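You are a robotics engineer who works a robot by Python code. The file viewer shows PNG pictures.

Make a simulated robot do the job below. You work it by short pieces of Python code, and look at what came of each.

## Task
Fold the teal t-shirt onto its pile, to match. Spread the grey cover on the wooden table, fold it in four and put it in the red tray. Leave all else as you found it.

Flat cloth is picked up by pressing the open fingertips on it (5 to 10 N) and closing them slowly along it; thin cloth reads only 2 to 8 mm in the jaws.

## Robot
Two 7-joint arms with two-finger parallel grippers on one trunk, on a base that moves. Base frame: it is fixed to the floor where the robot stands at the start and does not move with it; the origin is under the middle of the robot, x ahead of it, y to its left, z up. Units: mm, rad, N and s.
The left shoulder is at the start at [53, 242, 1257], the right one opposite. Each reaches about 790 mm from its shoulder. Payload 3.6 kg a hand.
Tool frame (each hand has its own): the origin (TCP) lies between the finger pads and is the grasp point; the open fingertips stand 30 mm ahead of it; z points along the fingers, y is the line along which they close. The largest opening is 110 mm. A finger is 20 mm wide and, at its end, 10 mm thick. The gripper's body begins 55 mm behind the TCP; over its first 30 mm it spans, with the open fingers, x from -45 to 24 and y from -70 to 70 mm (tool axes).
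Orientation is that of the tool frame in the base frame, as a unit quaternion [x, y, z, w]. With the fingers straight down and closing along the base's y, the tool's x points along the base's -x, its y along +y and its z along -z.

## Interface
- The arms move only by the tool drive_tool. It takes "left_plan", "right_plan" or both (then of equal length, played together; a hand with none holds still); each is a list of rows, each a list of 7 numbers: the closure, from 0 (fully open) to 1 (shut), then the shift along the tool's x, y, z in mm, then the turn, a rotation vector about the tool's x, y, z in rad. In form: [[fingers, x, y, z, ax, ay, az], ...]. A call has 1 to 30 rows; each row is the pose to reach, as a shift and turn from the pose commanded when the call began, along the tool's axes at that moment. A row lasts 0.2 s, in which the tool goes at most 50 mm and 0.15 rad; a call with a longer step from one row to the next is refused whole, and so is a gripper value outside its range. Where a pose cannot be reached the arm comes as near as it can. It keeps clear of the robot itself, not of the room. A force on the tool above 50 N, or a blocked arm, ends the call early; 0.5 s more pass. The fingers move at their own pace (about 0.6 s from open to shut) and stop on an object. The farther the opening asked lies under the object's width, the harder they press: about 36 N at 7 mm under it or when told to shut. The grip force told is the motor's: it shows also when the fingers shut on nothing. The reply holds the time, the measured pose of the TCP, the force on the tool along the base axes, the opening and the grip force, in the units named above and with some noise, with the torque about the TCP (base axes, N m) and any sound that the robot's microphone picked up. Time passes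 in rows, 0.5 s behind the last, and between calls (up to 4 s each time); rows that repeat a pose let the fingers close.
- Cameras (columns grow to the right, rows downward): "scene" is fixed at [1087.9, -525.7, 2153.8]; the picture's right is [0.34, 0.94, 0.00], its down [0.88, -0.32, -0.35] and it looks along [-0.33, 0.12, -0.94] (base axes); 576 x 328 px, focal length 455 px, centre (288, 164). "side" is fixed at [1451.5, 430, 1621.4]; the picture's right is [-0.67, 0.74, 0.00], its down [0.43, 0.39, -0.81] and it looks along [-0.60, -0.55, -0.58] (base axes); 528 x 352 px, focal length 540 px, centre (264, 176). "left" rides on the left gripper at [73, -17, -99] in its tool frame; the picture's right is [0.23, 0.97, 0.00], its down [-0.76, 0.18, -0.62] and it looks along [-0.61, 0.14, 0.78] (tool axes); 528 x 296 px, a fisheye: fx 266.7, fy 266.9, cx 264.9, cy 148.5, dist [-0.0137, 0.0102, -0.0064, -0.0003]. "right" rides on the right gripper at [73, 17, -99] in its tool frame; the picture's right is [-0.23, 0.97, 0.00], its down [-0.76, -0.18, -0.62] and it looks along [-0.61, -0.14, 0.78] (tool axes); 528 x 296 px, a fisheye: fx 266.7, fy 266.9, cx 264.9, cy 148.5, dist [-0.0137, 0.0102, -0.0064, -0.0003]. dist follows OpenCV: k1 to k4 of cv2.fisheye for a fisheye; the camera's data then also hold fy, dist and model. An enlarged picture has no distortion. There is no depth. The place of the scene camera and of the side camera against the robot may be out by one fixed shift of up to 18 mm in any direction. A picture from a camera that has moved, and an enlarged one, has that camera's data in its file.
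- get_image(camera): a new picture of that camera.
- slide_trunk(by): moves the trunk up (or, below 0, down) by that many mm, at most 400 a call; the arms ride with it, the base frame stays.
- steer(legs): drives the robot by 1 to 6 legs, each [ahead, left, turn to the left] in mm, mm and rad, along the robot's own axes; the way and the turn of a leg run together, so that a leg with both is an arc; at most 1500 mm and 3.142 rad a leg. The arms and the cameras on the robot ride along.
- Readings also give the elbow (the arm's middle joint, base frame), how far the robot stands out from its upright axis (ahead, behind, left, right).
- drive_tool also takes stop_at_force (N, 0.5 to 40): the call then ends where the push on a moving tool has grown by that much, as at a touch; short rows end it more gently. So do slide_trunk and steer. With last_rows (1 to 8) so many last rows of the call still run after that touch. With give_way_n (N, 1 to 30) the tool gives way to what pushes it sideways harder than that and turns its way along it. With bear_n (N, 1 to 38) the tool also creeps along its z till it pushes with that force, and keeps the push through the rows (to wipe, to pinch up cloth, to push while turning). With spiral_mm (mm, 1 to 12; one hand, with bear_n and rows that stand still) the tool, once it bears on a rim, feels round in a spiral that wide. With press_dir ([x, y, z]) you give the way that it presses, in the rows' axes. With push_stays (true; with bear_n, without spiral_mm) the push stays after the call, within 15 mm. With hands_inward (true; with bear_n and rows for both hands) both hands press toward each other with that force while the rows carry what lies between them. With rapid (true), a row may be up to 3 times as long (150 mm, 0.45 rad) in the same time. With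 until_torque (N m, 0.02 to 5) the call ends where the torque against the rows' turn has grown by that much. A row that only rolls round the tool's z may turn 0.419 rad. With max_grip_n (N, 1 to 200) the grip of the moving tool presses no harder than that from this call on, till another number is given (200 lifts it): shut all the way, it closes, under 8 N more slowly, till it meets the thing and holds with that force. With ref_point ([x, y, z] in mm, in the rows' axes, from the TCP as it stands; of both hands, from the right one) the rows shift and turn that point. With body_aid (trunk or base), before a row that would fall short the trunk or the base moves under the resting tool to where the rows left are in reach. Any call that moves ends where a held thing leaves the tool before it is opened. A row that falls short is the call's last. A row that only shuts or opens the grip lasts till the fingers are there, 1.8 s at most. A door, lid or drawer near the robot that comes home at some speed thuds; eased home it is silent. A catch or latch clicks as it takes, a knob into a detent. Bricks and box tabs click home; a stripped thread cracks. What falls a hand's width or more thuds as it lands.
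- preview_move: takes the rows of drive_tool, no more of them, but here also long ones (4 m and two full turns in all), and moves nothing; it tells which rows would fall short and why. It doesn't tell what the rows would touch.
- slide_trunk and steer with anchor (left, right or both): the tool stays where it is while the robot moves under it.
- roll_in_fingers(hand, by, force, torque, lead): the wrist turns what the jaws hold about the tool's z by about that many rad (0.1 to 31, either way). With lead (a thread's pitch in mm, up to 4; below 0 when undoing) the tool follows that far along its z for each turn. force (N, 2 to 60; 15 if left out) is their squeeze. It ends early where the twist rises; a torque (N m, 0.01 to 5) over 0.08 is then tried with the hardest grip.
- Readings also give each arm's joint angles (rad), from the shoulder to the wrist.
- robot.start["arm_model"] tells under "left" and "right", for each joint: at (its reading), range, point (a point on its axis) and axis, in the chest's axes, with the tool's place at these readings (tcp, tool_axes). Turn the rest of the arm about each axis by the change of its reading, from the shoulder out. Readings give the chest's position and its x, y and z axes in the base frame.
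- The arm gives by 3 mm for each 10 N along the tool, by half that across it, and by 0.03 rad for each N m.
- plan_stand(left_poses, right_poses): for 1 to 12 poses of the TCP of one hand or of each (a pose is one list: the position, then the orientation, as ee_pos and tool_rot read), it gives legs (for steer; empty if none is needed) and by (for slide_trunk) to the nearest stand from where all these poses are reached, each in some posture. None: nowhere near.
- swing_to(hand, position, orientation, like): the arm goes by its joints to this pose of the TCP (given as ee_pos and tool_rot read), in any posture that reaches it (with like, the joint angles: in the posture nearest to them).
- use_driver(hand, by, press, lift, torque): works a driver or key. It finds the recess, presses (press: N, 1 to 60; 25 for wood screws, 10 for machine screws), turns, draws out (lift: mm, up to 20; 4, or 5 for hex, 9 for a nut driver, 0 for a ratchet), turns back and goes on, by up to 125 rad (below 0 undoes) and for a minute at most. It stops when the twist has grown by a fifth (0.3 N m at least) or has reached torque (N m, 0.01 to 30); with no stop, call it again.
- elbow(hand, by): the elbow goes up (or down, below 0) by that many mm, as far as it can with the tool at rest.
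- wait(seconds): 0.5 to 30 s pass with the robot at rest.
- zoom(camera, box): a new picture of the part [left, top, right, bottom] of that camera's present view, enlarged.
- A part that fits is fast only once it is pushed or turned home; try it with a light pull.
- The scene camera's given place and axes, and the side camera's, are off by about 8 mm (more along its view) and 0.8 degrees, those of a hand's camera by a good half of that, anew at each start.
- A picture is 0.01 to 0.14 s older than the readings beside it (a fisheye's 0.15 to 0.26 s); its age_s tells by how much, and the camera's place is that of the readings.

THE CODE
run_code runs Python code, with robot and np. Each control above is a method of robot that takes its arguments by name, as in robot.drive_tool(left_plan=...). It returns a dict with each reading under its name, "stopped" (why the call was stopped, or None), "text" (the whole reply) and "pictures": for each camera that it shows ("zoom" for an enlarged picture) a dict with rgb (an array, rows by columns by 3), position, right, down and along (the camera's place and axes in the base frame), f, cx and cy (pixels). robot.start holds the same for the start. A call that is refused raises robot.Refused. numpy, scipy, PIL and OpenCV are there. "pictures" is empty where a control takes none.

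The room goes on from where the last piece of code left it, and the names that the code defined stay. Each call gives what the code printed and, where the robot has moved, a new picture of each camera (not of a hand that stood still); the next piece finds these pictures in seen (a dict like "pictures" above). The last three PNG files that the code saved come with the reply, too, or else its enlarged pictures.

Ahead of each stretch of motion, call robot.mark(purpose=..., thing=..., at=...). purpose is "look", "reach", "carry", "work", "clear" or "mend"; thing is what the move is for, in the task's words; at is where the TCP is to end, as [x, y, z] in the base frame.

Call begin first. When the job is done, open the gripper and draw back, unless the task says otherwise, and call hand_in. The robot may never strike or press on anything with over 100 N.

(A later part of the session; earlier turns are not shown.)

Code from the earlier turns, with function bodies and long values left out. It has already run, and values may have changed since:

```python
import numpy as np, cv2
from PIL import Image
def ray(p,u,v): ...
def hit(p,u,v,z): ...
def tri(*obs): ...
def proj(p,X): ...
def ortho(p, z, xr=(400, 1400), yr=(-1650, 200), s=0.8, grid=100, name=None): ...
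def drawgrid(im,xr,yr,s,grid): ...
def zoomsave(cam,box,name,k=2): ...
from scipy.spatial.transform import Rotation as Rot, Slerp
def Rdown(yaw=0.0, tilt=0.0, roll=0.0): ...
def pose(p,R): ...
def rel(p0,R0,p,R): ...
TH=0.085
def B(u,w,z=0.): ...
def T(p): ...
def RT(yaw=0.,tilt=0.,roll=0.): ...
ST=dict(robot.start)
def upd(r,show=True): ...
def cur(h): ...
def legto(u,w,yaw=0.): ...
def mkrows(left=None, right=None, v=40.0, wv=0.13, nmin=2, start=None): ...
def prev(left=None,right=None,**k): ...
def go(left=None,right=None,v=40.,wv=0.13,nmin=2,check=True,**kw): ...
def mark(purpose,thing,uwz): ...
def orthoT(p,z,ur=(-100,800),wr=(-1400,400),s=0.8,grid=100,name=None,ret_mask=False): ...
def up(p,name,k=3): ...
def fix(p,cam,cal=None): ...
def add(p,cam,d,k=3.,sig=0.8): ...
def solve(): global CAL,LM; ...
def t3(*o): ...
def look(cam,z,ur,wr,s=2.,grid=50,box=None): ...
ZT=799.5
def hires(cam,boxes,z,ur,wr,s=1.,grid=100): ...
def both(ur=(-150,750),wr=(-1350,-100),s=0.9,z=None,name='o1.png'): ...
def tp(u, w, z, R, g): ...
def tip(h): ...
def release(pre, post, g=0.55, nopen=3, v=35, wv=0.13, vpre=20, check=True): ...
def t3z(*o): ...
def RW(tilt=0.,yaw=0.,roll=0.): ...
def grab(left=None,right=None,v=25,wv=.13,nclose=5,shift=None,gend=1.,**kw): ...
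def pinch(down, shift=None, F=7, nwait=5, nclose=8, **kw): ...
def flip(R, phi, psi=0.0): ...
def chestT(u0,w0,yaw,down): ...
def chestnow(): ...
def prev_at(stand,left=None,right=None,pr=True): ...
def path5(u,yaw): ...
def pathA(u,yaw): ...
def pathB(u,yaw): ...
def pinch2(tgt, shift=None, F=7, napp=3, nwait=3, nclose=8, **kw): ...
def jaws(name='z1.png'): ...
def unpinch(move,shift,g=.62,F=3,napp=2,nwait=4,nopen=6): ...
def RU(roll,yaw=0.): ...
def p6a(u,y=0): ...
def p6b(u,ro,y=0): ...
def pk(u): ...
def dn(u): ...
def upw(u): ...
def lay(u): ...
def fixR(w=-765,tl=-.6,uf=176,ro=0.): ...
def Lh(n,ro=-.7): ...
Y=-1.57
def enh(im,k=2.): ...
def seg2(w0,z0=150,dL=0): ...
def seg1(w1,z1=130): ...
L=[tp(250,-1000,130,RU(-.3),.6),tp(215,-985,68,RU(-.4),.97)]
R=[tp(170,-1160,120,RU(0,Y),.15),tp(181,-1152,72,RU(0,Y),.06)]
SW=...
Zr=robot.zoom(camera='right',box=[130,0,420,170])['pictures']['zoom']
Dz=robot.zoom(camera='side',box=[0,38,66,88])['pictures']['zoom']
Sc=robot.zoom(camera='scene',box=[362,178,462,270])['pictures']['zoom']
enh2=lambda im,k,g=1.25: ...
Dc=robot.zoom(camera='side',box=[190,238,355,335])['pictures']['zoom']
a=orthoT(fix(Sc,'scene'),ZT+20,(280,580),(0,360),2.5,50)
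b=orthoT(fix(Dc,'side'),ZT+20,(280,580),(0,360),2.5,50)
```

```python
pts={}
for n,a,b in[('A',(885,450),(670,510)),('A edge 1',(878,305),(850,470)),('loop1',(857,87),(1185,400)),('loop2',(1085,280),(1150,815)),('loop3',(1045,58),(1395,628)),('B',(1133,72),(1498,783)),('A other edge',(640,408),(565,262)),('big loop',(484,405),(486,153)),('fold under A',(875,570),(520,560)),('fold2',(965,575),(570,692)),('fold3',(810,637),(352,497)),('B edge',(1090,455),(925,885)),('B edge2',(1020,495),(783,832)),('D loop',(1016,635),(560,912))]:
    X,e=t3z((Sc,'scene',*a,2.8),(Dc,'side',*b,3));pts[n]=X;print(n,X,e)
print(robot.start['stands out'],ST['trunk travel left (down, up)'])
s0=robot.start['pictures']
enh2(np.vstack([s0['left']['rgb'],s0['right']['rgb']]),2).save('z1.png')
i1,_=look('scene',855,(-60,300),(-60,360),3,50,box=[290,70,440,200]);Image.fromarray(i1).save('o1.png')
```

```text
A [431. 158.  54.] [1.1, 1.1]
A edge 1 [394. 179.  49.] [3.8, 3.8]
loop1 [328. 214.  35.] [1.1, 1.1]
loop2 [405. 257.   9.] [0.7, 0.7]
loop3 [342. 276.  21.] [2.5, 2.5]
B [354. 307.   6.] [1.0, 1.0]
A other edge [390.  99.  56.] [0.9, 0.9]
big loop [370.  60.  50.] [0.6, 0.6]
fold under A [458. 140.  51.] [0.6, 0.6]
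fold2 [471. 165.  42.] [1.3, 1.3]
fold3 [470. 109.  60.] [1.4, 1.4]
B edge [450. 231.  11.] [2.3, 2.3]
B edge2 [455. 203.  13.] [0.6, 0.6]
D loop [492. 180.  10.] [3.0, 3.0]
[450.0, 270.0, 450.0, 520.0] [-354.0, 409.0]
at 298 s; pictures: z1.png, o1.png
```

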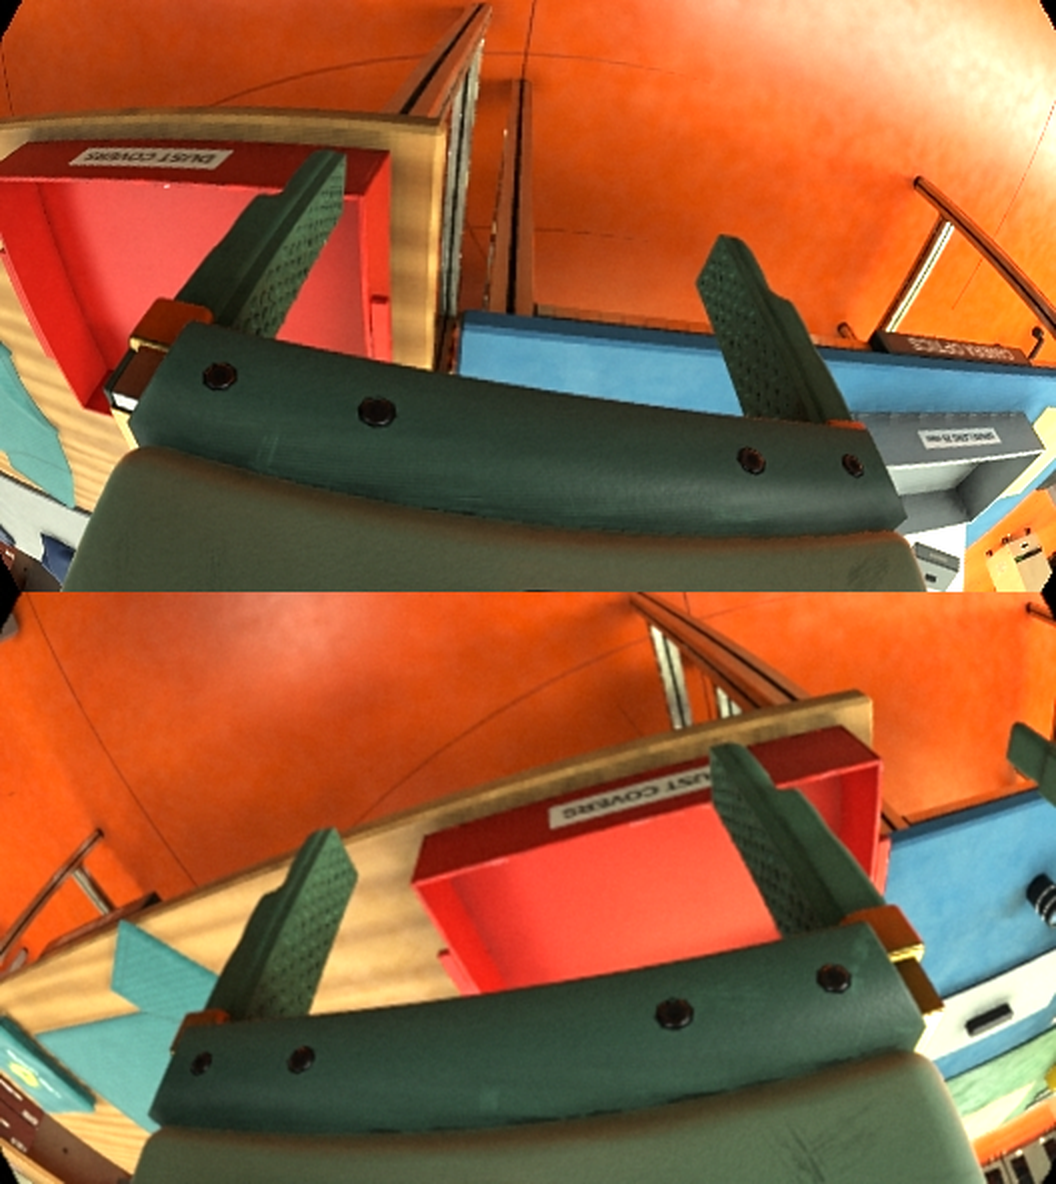

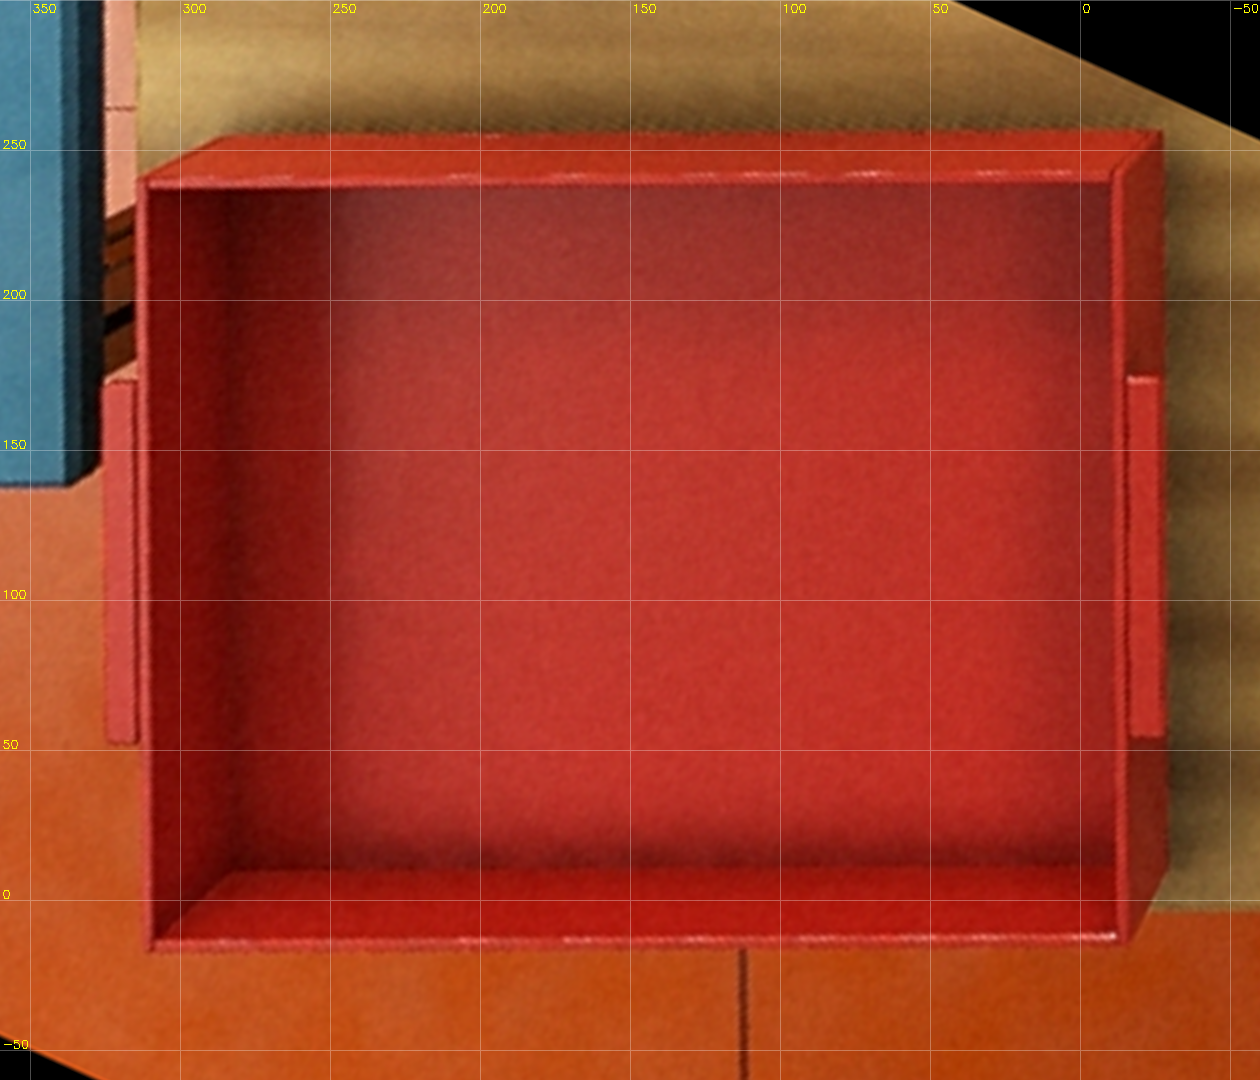

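```python
def grabs(tl=.3,ta=.4,ya=-1.57):
    L=[tp(300,300,150,RW(tl,0),.7),tp(366,300,2,RW(tl,0),.7)]
    R=[tp(300,100,200,RW(ta,ya),.7),tp(425,156,48,RW(ta,ya),.7)]
    return L,R
for st in[(-235,50,.35,170),(-235,50,.25,170),(-240,30,.35,170),(-235,50,.35,100),(-235,50,.35,19),(-250,80,.3,230)]:
    for tl,ta in[(0,0),(.2,.2),(.4,.4)]:
        print(tl,ta,end=' ');prev_at(st,*grabs(tl,ta))
```

```text
0 0 (-235, 50, 0.35, 170) every row is in reach
0.2 0.2 (-235, 50, 0.35, 170) every row is in reach
0.4 0.4 (-235, 50, 0.35, 170) every row is in reach
0 0 (-235, 50, 0.25, 170) every row is in reach
0.2 0.2 (-235, 50, 0.25, 170) every row is in reach
0.4 0.4 (-235, 50, 0.25, 170) every row is in reach
0 0 (-240, 30, 0.35, 170) every row is in reach
0.2 0.2 (-240, 30, 0.35, 170) every row is in reach
0.4 0.4 (-240, 30, 0.35, 170) every row is in reach
0 0 (-235, 50, 0.35, 100) left hand would fall short: row 2 (row 2: the arm is stretched; short by 24.0 mm and 0.0 rad; the last pose is in reach with the trunk moved by -200.0 mm; )
0.2 0.2 (-235, 50, 0.35, 100) every row is in reach
0.4 0.4 (-235, 50, 0.35, 100) every row is in reach
0 0 (-235, 50, 0.35, 19) left hand would fall short: row 2 (row 2: the arm is stretched; short by 95.0 mm and 0.0 rad; the last pose is in reach with the trunk moved by -250.0 mm; )
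right hand would fall short: row 2 (row 2: the arm is stretched; short by 34.0 mm and 0.0 rad; the 
0.2 0.2 (-235, 50, 0.35, 19) left hand would fall short: row 2 (row 2: the arm is stretched; short by 30.0 mm and 0.0 rad; the last pose is in reach with the trunk moved by -150.0 mm; )
0.4 0.4 (-235, 50, 0.35, 19) every row is in reach
0 0 (-250, 80, 0.3, 230) every row is in reach
0.2 0.2 (-250, 80, 0.3, 230) every row is in reach
0.4 0.4 (-250, 80, 0.3, 230) every row is in reach
at 298 s; pictures: scene, side
```

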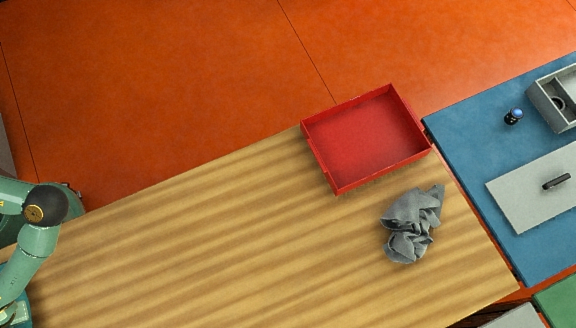

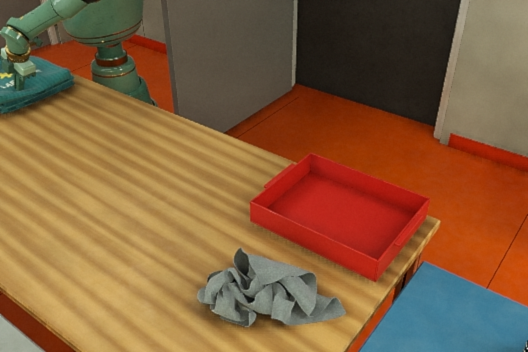

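```python
def standnow():
    x=ST['robot x, y, heading'];q=T([x[0],x[1],0]);return q[0],q[1],x[2]-TH
def mapwp(wp,to,dz=0.,frm=None):
    # a waypoint meant for the stand `to`, as it lies at the present stand
    u0,w0,y0=frm or standnow();p,R,g=wp;M=Rot.from_euler('z',y0-to[2]);d=M.apply([p[0]-to[0],p[1]-to[1],0])
    return ((u0+d[0],w0+d[1],p[2]+dz),M*R,g)
S1=(-242,30,.35)
Lt=mapwp(tp(230,300,170,RW(.3,0),.68),S1,85);Rt=mapwp(tp(285,75,200,RW(.35,Y),.68),S1,85)
print(Lt[0],Rt[0])
L=[tp(217,-985,115,RU(-.35),.9),Lt];R=[tp(165,-1270,195,RU(0,Y-.15),.3),Rt]
if prev(L,R,v=42):
    mark('clear','teal t-shirt',Lt[0])
    r=go(L,R,v=42)
    pl=robot.get_image(camera='left')['pictures']['left']
    Zl=robot.zoom(camera='left',box=[100,0,528,200])['pictures']['zoom'];enh2(Zl['rgb'],2).save('z1.png')
    Dz=robot.zoom(camera='side',box=[0,38,88,120])['pictures']['zoom'];enh2(Dz['rgb'],2).save('z3.png')
```

```text
(np.float64(257.4863838446983), np.float64(-1280.2961194508866), np.float64(1083.160094673768)) (np.float64(125.133819155546), np.float64(-1469.9760411899429), np.float64(1112.6811813854213))
13 rows: every row is in reach
left uwz [  258.1 -1280.5  1081.6] F [-0.1, -0.1, 0.4] w 36.3 gf 0.0 elb [ 224. -954. 1214.]
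right uwz [  126.6 -1470.1  1112.4] F [-0.3, 0.3, -0.2] w 36.3 gf 0.0 elb [ -143. -1597.  1343.]
stopped: None | base [ -252. -1114.] -0.493 chest z 1241.5 t 301.4
["left joints allow a turn about the tool's z of: [4.712, -1.745]", "right joints allow a turn about the tool's z of: [3.84, -2.618]"]
at 301 s; pictures: scene, right, left, side, z1.png, z3.png
```

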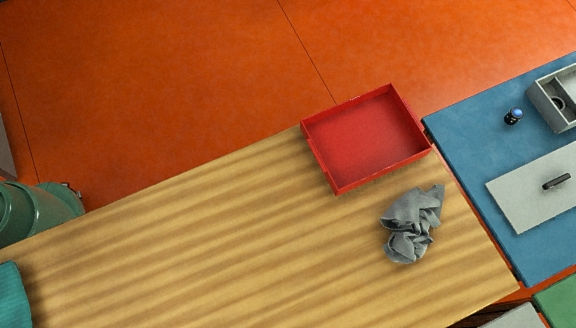

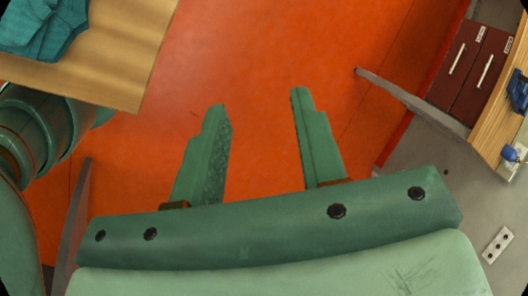

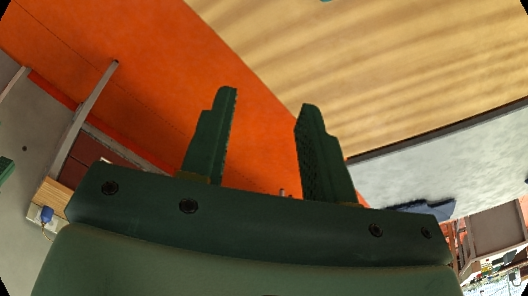

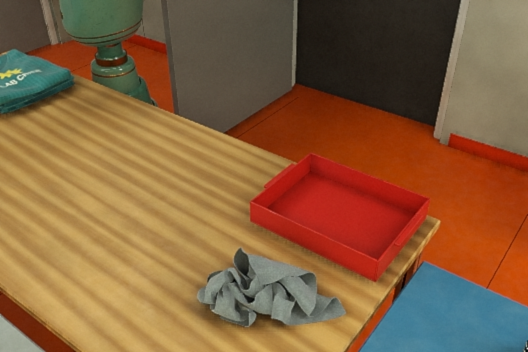

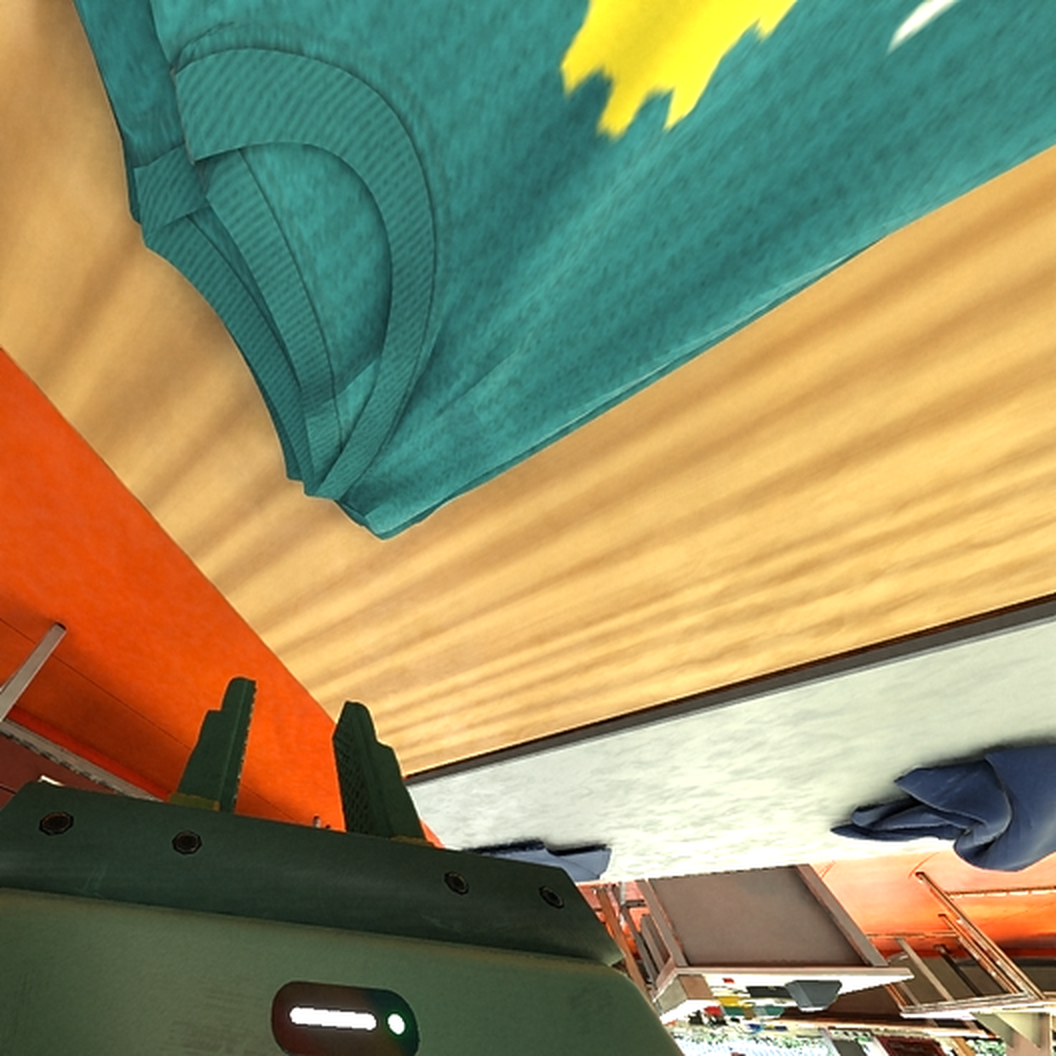

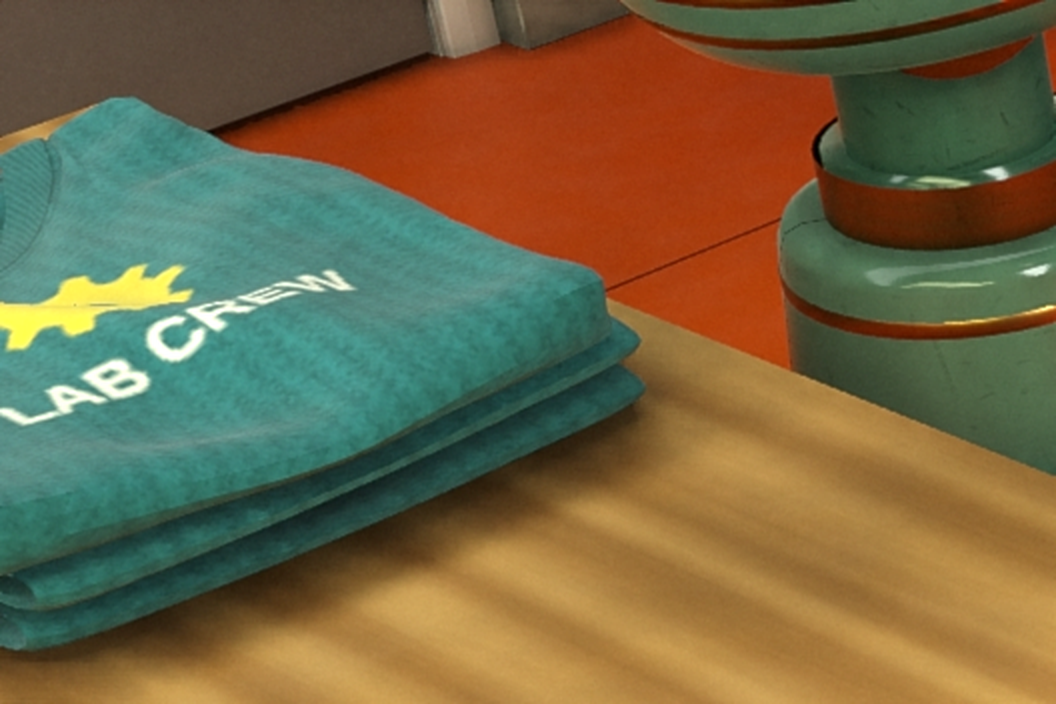

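```python
def legfrom(a,b):
    t=b[2]-a[2];c,s=np.cos(a[2]),np.sin(a[2]);d=np.array([b[0]-a[0],b[1]-a[1]]);d=np.array([c*d[0]+s*d[1],-s*d[0]+c*d[1]])
    if abs(t)>1e-4:
        V=np.array([[np.sin(t)/t,-(1-np.cos(t))/t],[(1-np.cos(t))/t,np.sin(t)/t]]);d=np.linalg.solve(V,d)
    return [float(d[0]),float(d[1]),float(t)]
s=standnow();m=(-305,-350,s[2])
legs=[legfrom(s,m),legfrom(m,S1)];print(legs)
mark('reach','grey cover',(230,300,ZT+200))
r=upd(robot.steer(legs=legs))
print(tip('left'),tip('right'))
```

```text
[[-408.1475610303114, 648.128181465631, 0.0], [36.77135926811738, 395.12608847604724, 0.843]]
left uwz [ 215.1  300.9 1081.5] F [0.1, -0.3, -0.1] w 36.3 gf 0.0 elb [ -51.  492. 1214.]
right uwz [ 270.1   75.5 1112.2] F [0.1, -0.3, 0.0] w 36.3 gf 0.1 elb [ 185. -210. 1343.]
stopped: None | base [-247.   28.] 0.354 chest z 1241.6 t 309.3
[224.  301.  253.3] [280.4  75.6 284.5]
at 309 s; pictures: scene, right, left, side
```

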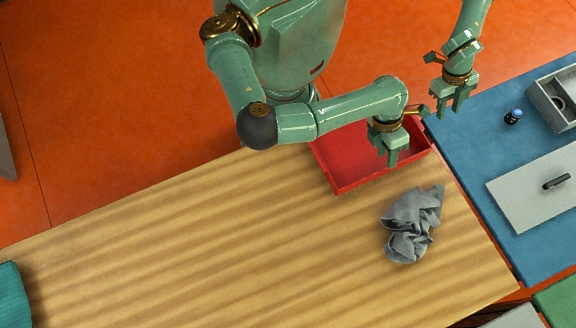

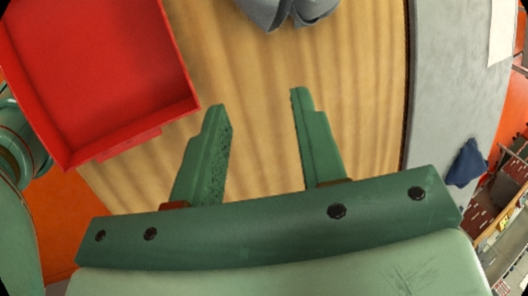

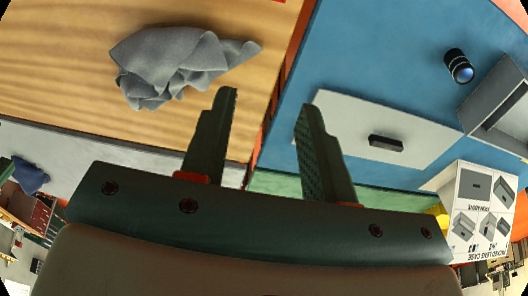

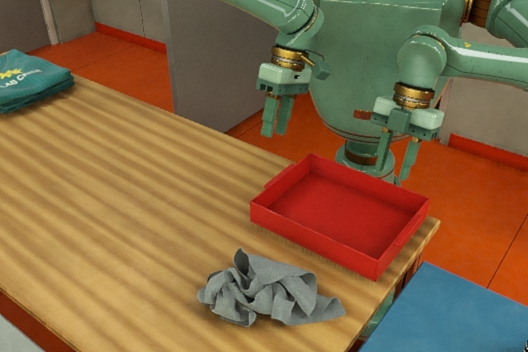

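```python
mark('reach','grey cover',(400,150,ZT+140))
upd(robot.slide_trunk(by=-95))
L=[tp(318,308,95,RW(.3,0),.68)];R=[tp(400,150,112,RW(.3,Y),.68)]
if prev(L,R,v=35):
    r=go(L,R,v=35)
    print(tip('left'),tip('right'))
    Zr=robot.zoom(camera='right',box=[170,0,370,150])['pictures']['zoom'];enh2(Zr['rgb'],2.2).save('z1.png')
    Zl=robot.zoom(camera='left',box=[170,10,370,170])['pictures']['zoom'];enh2(Zl['rgb'],2).save('z2.png')
```

```text
left uwz [214.6 300.  987.5] F [0.2, -0.1, 0.3] w 36.3 gf 0.1 elb [ -35.  515. 1157.]
right uwz [ 269.    74.5 1018.2] F [-0.2, -0.4, -0.3] w 36.3 gf 0.0 elb [ 212. -212. 1244.]
stopped: None | base [-247.   28.] 0.354 chest z 1147.1 t 311.0
6 rows: every row is in reach
left uwz [309.9 307.9 922. ] F [-0.2, -0.2, 0.2] w 36.3 gf 0.1 elb [   8.  462. 1110.]
right uwz [392.4 149.9 939.2] F [0.2, -0.2, -0.6] w 36.3 gf 0.0 elb [ 225. -111. 1176.]
stopped: None | base [-247.   28.] 0.354 chest z 1146.9 t 312.7
["left joints allow a turn about the tool's z of: [4.189, -1.92]", "right joints allow a turn about the tool's z of: [4.014, -2.269]"]
[318.7 308.   93.8] [401.3 149.9 111. ]
at 313 s; pictures: scene, right, left, side, z1.png, z2.png
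```

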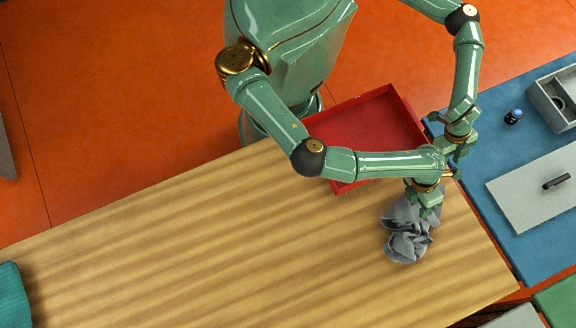

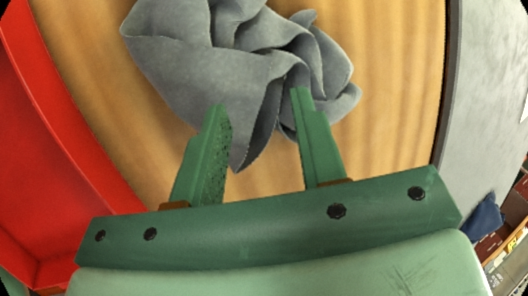

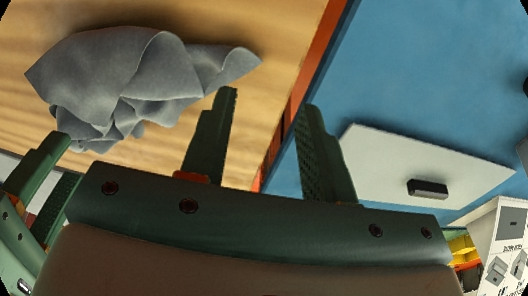

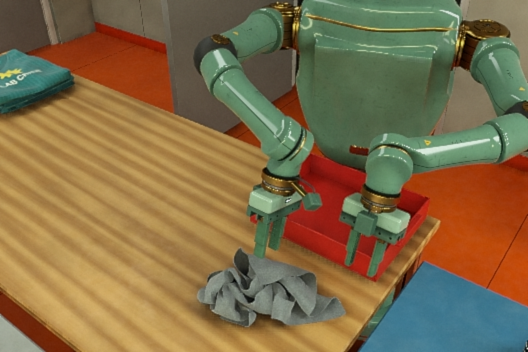

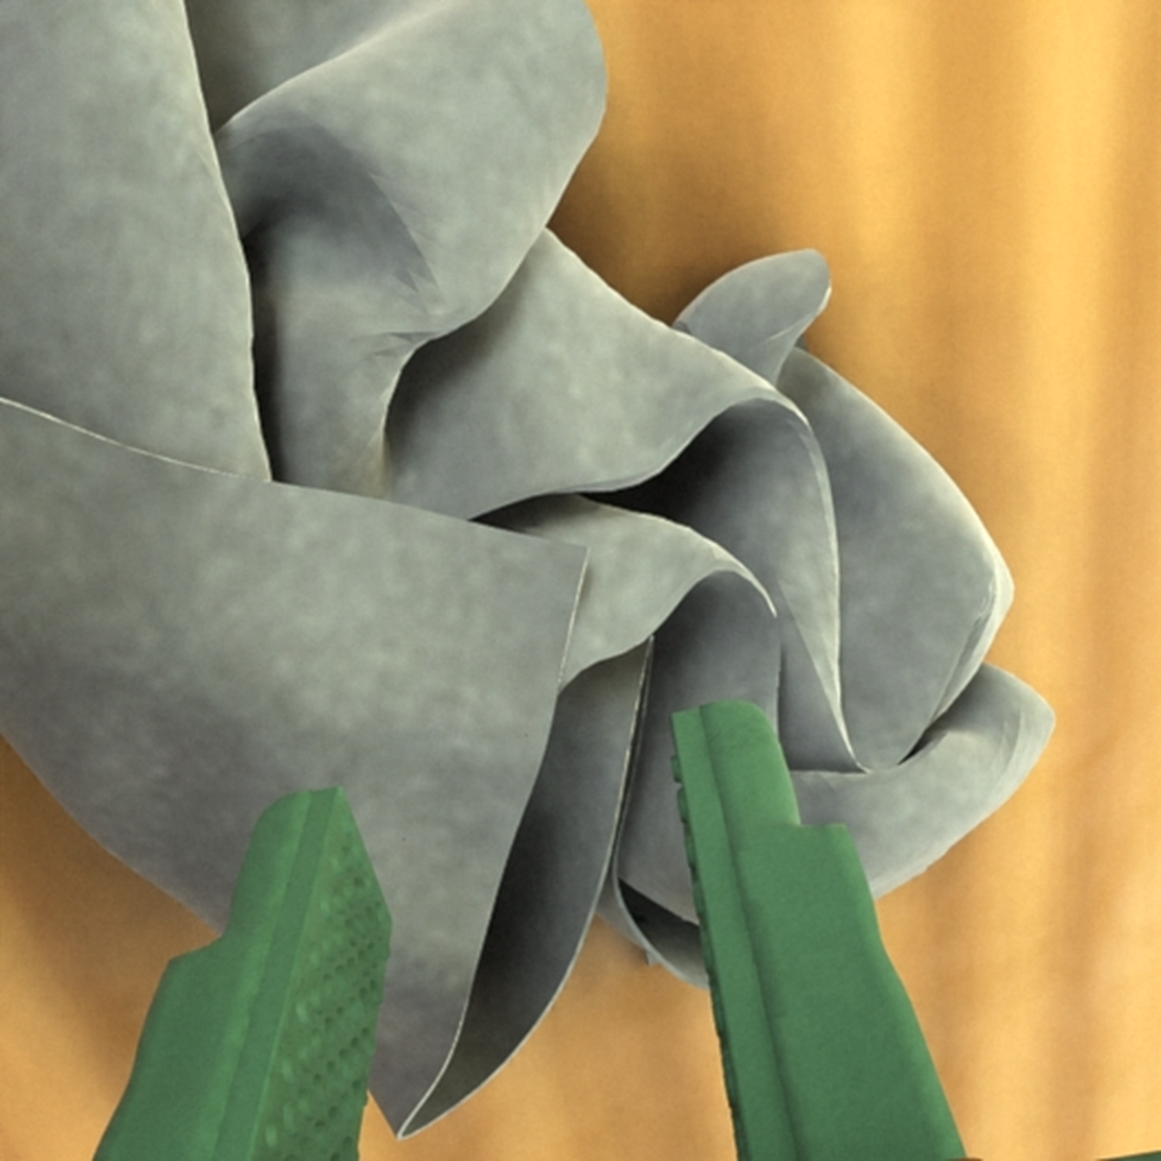

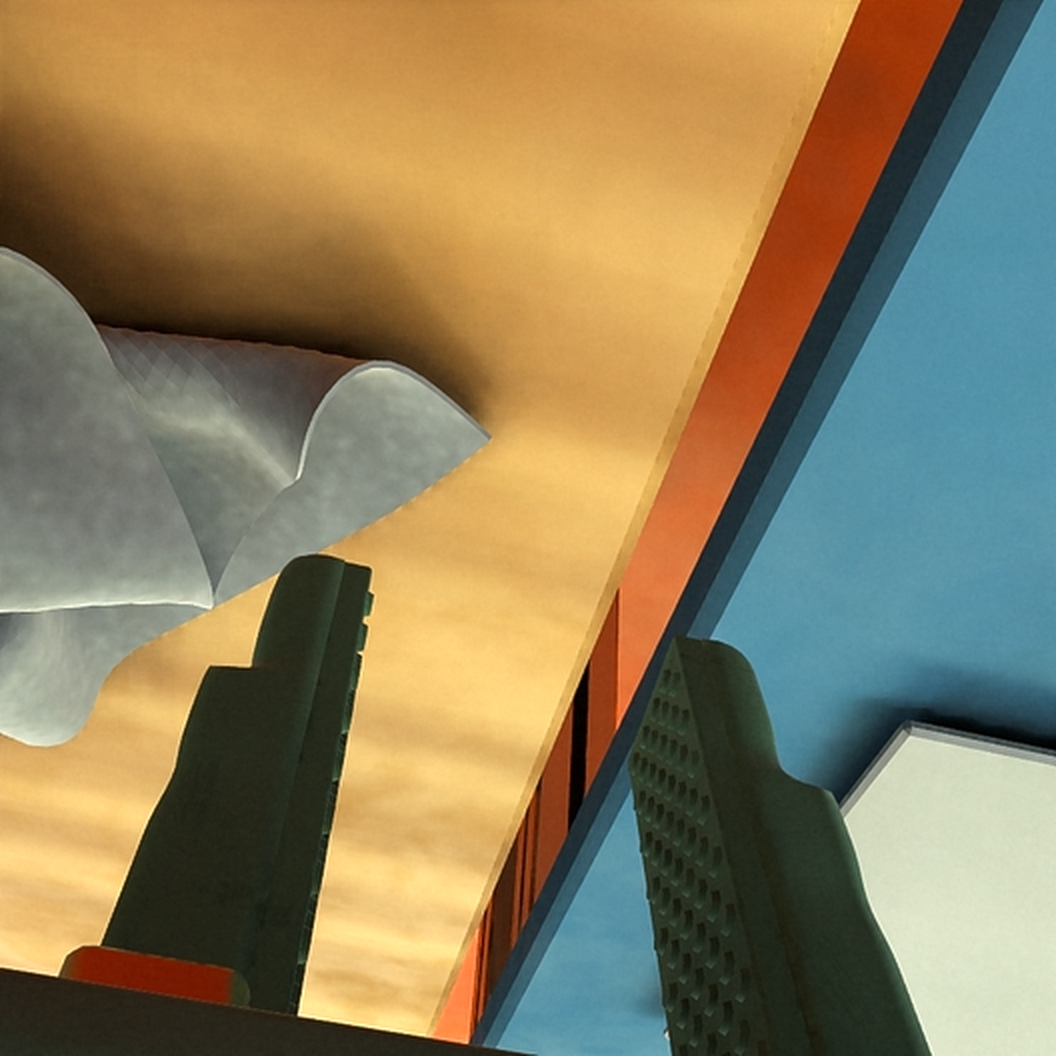

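```python
print('A',t3z((Zr,'right',588,548,2.2),(Sc,'scene',885,450,2.8),(Dc,'side',670,510,3)))
print('A r/side',t3z((Zr,'right',588,548,2.2),(Dc,'side',670,510,3)))
print('ridge curl',t3z((Zr,'right',725,571,2.2),(Dc,'side',560,555,3)))
print('ridge mid',t3z((Zr,'right',645,641,2.2),(Dc,'side',583,492,3)))
print('wall corner',t3z((Zr,'right',652,637,2.2),(Sc,'scene',822,530,2.8)))
print('B',t3z((Zl,'left',491,437,2),(Sc,'scene',1133,72,2.8),(Dc,'side',1498,783,3)))
print('loop3',t3z((Zl,'left',380,362,2),(Dc,'side',1395,628,3)))
print('loop3b',t3z((Zl,'left',300,478,2),(Dc,'side',1335,690,3)))
a=orthoT(fix(Zr,'right'),ZT+52,(370,490),(90,210),6,10);b=orthoT(fix(Zl,'left'),ZT+2,(310,430),(230,350),6,10)
enh2(np.hstack([a,b]),1).save('o1.png')
Dq=robot.zoom(camera='side',box=[225,260,291,304])['pictures']['zoom'];enh2(Dq['rgb'],2.4).save('z2.png')
```

```text
A (array([432., 158.,  56.]), [1.1, 1.7, 1.0])
A r/side (array([432., 158.,  55.]), [0.5, 0.5])
ridge curl (array([454., 147.,  53.]), [0.5, 0.5])
ridge mid (array([438., 141.,  54.]), [0.4, 0.4])
wall corner (array([442., 135.,  43.]), [1.0, 1.0])
B (array([353., 307.,   4.]), [0.8, 1.4, 1.0])
loop3 (array([338., 278.,  13.]), [5.9, 5.9])
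loop3b (array([362., 273.,  16.]), [0.3, 0.3])
at 313 s; pictures: o1.png, z2.png
```

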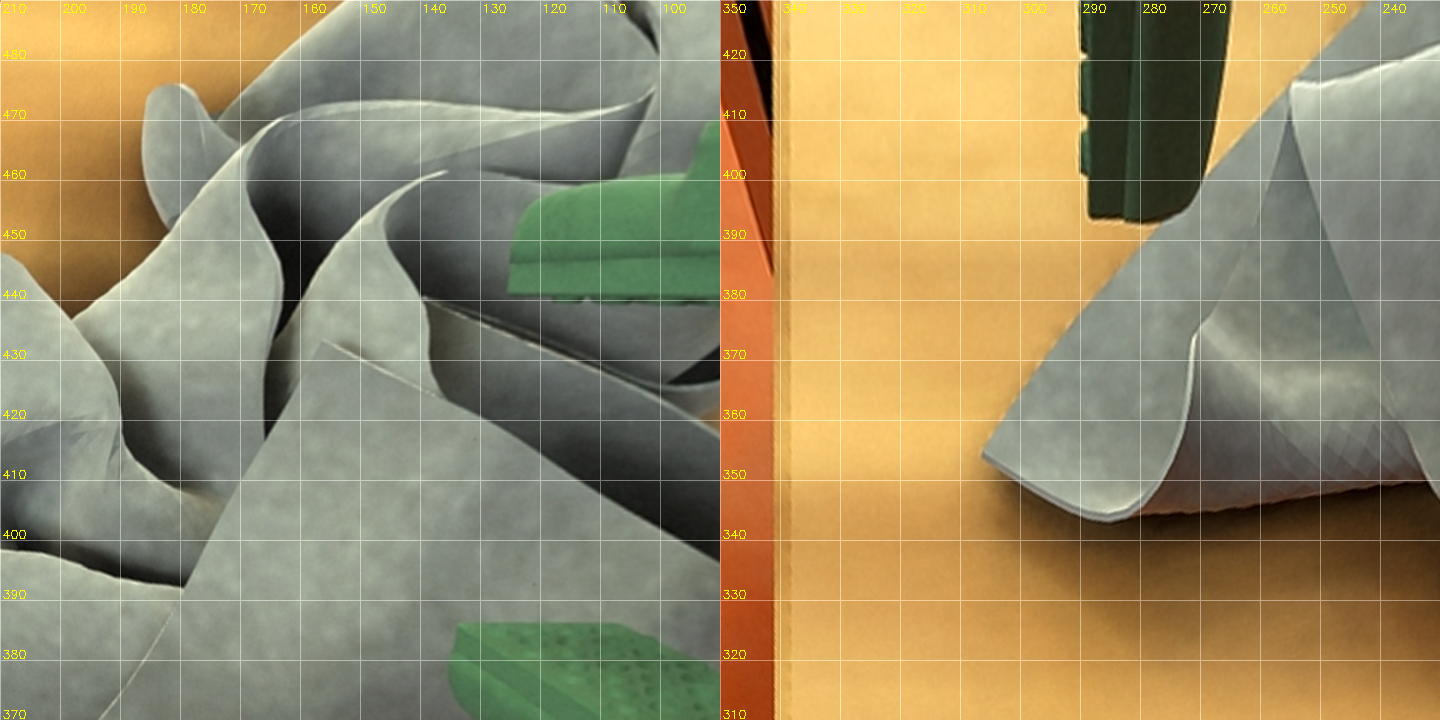

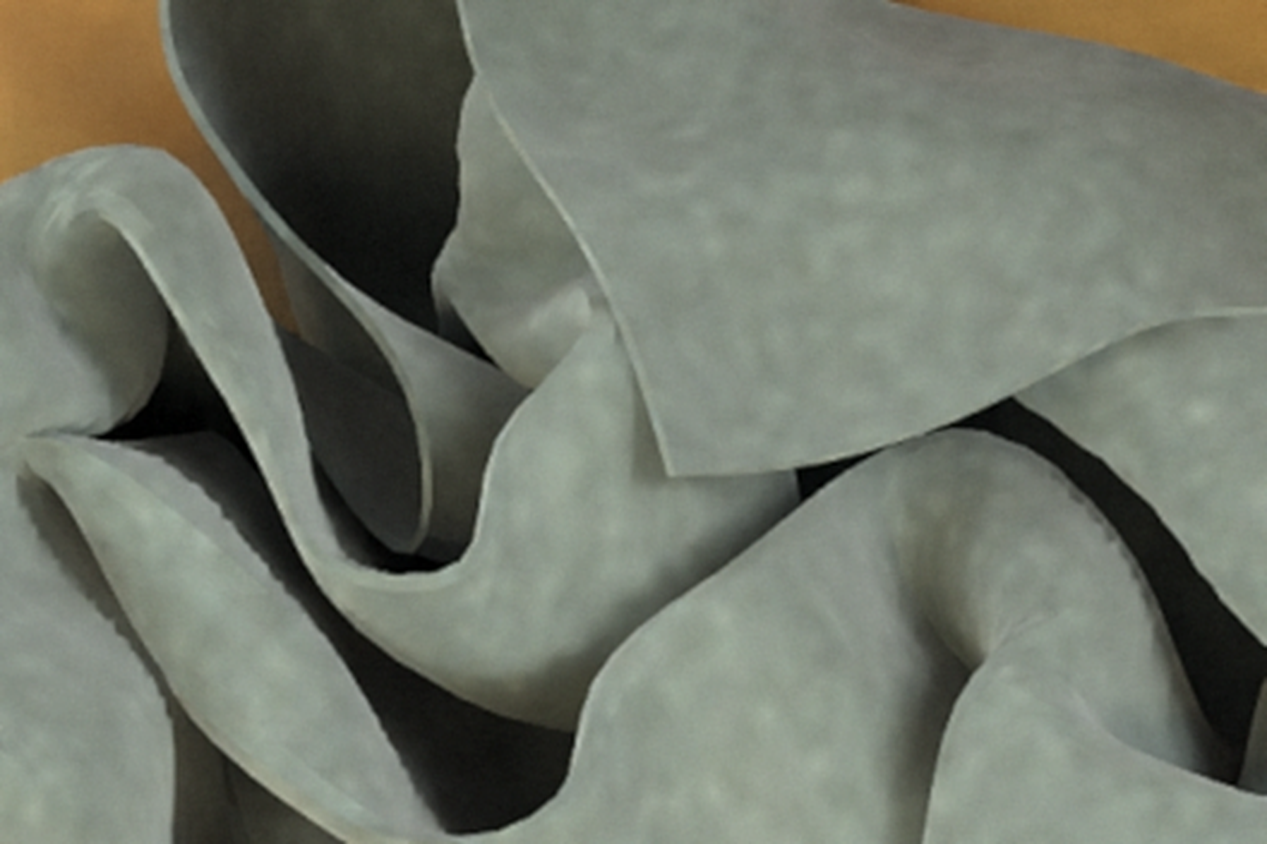

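```python
YL=-2.04
for tl in(0,.08,.15,.22):
    L=[tp(338,298,55,RW(tl+.05,YL*.85),.71),tp(350,293,20,RW(tl,YL),.71),tp(350,293,0,RW(tl,YL),.71)]
    R=[tp(415,158,85,RW(.1,Y+.15),.69),tp(420,160,70,RW(.05,Y+.2),.69),tp(420,160,48,RW(.05,Y+.2),.69)]
    print(tl,end=' ');prev(L,R,v=30)
Sq=robot.zoom(camera='scene',box=[250,30,400,150])['pictures']['zoom'];Dq=robot.zoom(camera='side',box=[300,90,440,200])['pictures']['zoom']
enh2(Sq['rgb'],2).save('z1.png');enh2(Dq['rgb'],2).save('z2.png')
```

```text
0 20 rows: left hand would fall short: row 19, 20 (row 19: the arm is stretched; short by 11.0 mm and 0.017 rad; the last pose is in reach with the trunk moved by -100.0 mm; with body_aid the robot looks for a place from which the rows are in reach)
0.08 20 rows: every row is in reach
0.15 20 rows: every row is in reach
0.22 20 rows: every row is in reach
at 313 s; pictures: scene, side, z1.png, z2.png
```

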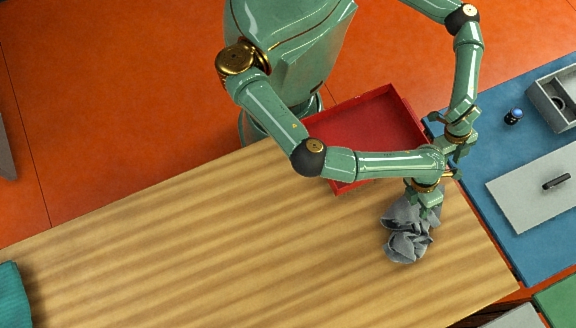

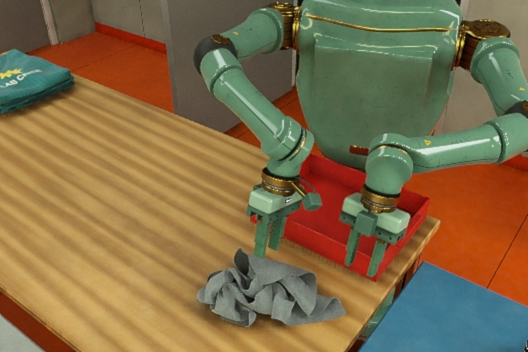

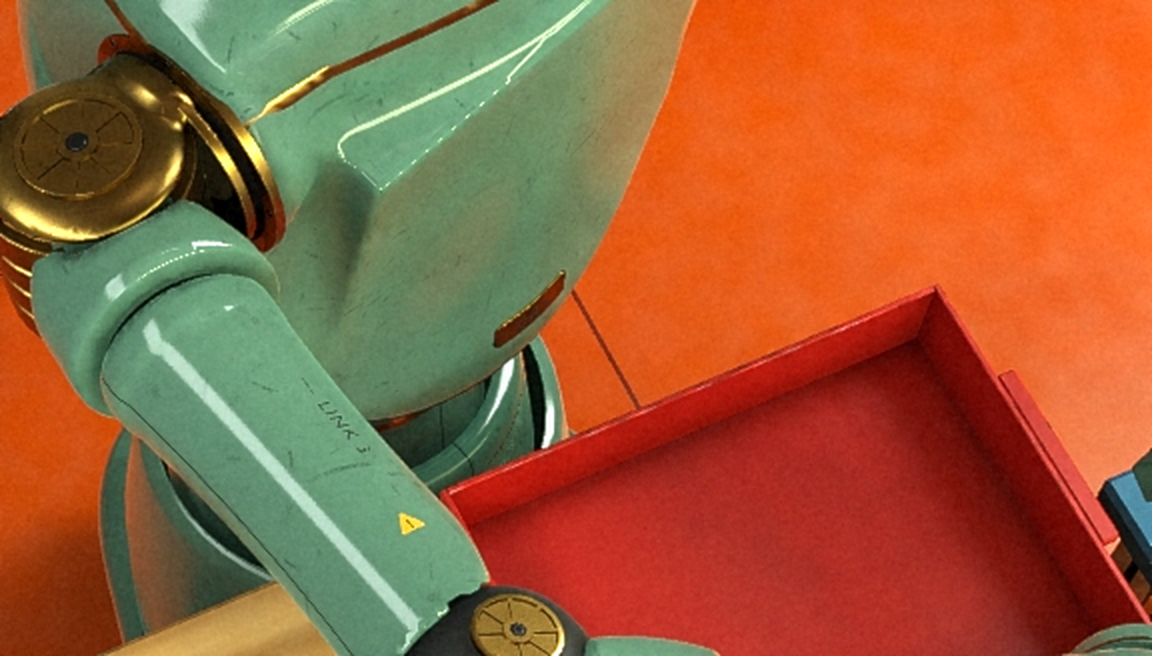

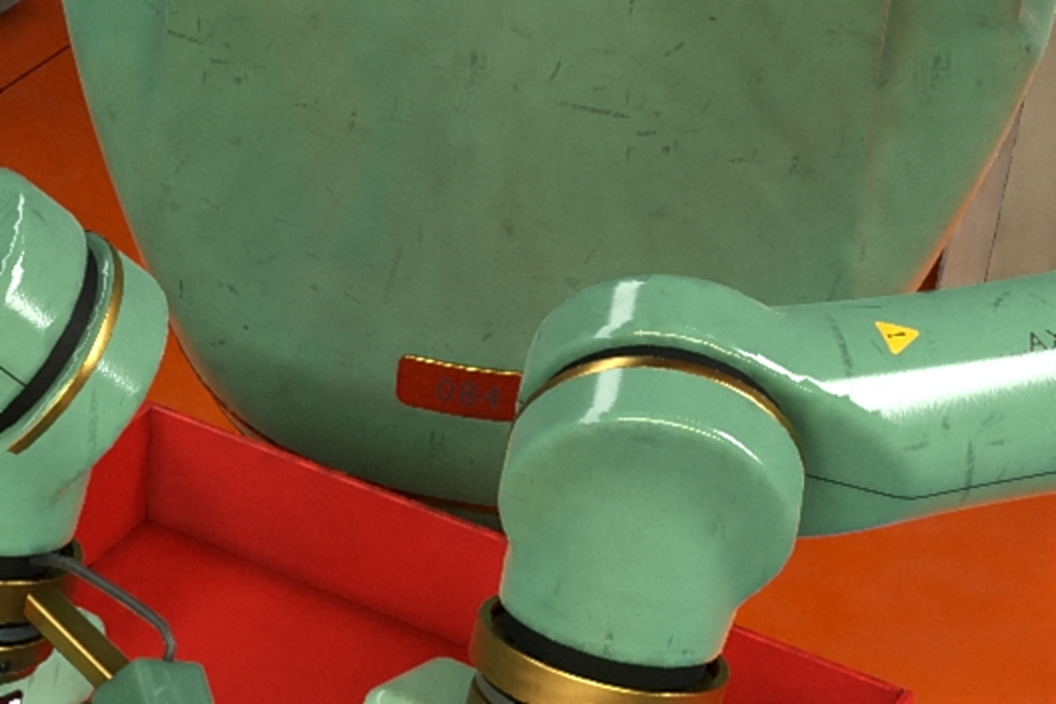

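```python
L=[tp(338,300,62,RW(.16,YL*.8),.71),tp(348,293,26,RW(.1,YL),.71)]
R=[tp(414,157,90,RW(.12,Y+.15),.69),tp(419,160,72,RW(.05,Y+.2),.69)]
mark('reach','grey cover',(420,160,ZT+78))
r=go(L,R,v=30)
print(tip('left'),tip('right'))
Zr=robot.zoom(camera='right',box=[180,20,360,160])['pictures']['zoom'];enh2(Zr['rgb'],1.8).save('z1.png')
Zl=robot.zoom(camera='left',box=[180,20,360,160])['pictures']['zoom'];enh2(Zl['rgb'],1.8).save('z2.png')
a=orthoT(fix(Zr,'right'),ZT+54,(370,490),(100,220),6,10);b=orthoT(fix(Zl,'left'),ZT+4,(300,420),(230,350),6,10)
enh2(np.hstack([a,b]),1).save('o1.png')
```

```text
left uwz [344.7 292.8 855.3] F [-0.2, -0.4, 0.3] w 33.4 gf 0.0 elb [  46.  363. 1070.]
right uwz [417.7 159.5 901. ] F [-0.2, -0.3, 0.0] w 33.4 gf 0.1 elb [ 207.  -46. 1134.]
stopped: None | base [-247.   28.] 0.354 chest z 1146.9 t 316.5
["left joints allow a turn about the tool's z of: [1.745, -4.189]", "right joints allow a turn about the tool's z of: [4.363, -1.571]"]
[347.6 292.7  25.9] [419.3 159.5  71.5]
at 316 s; pictures: scene, right, left, side, z1.png, z2.png, o1.png
```

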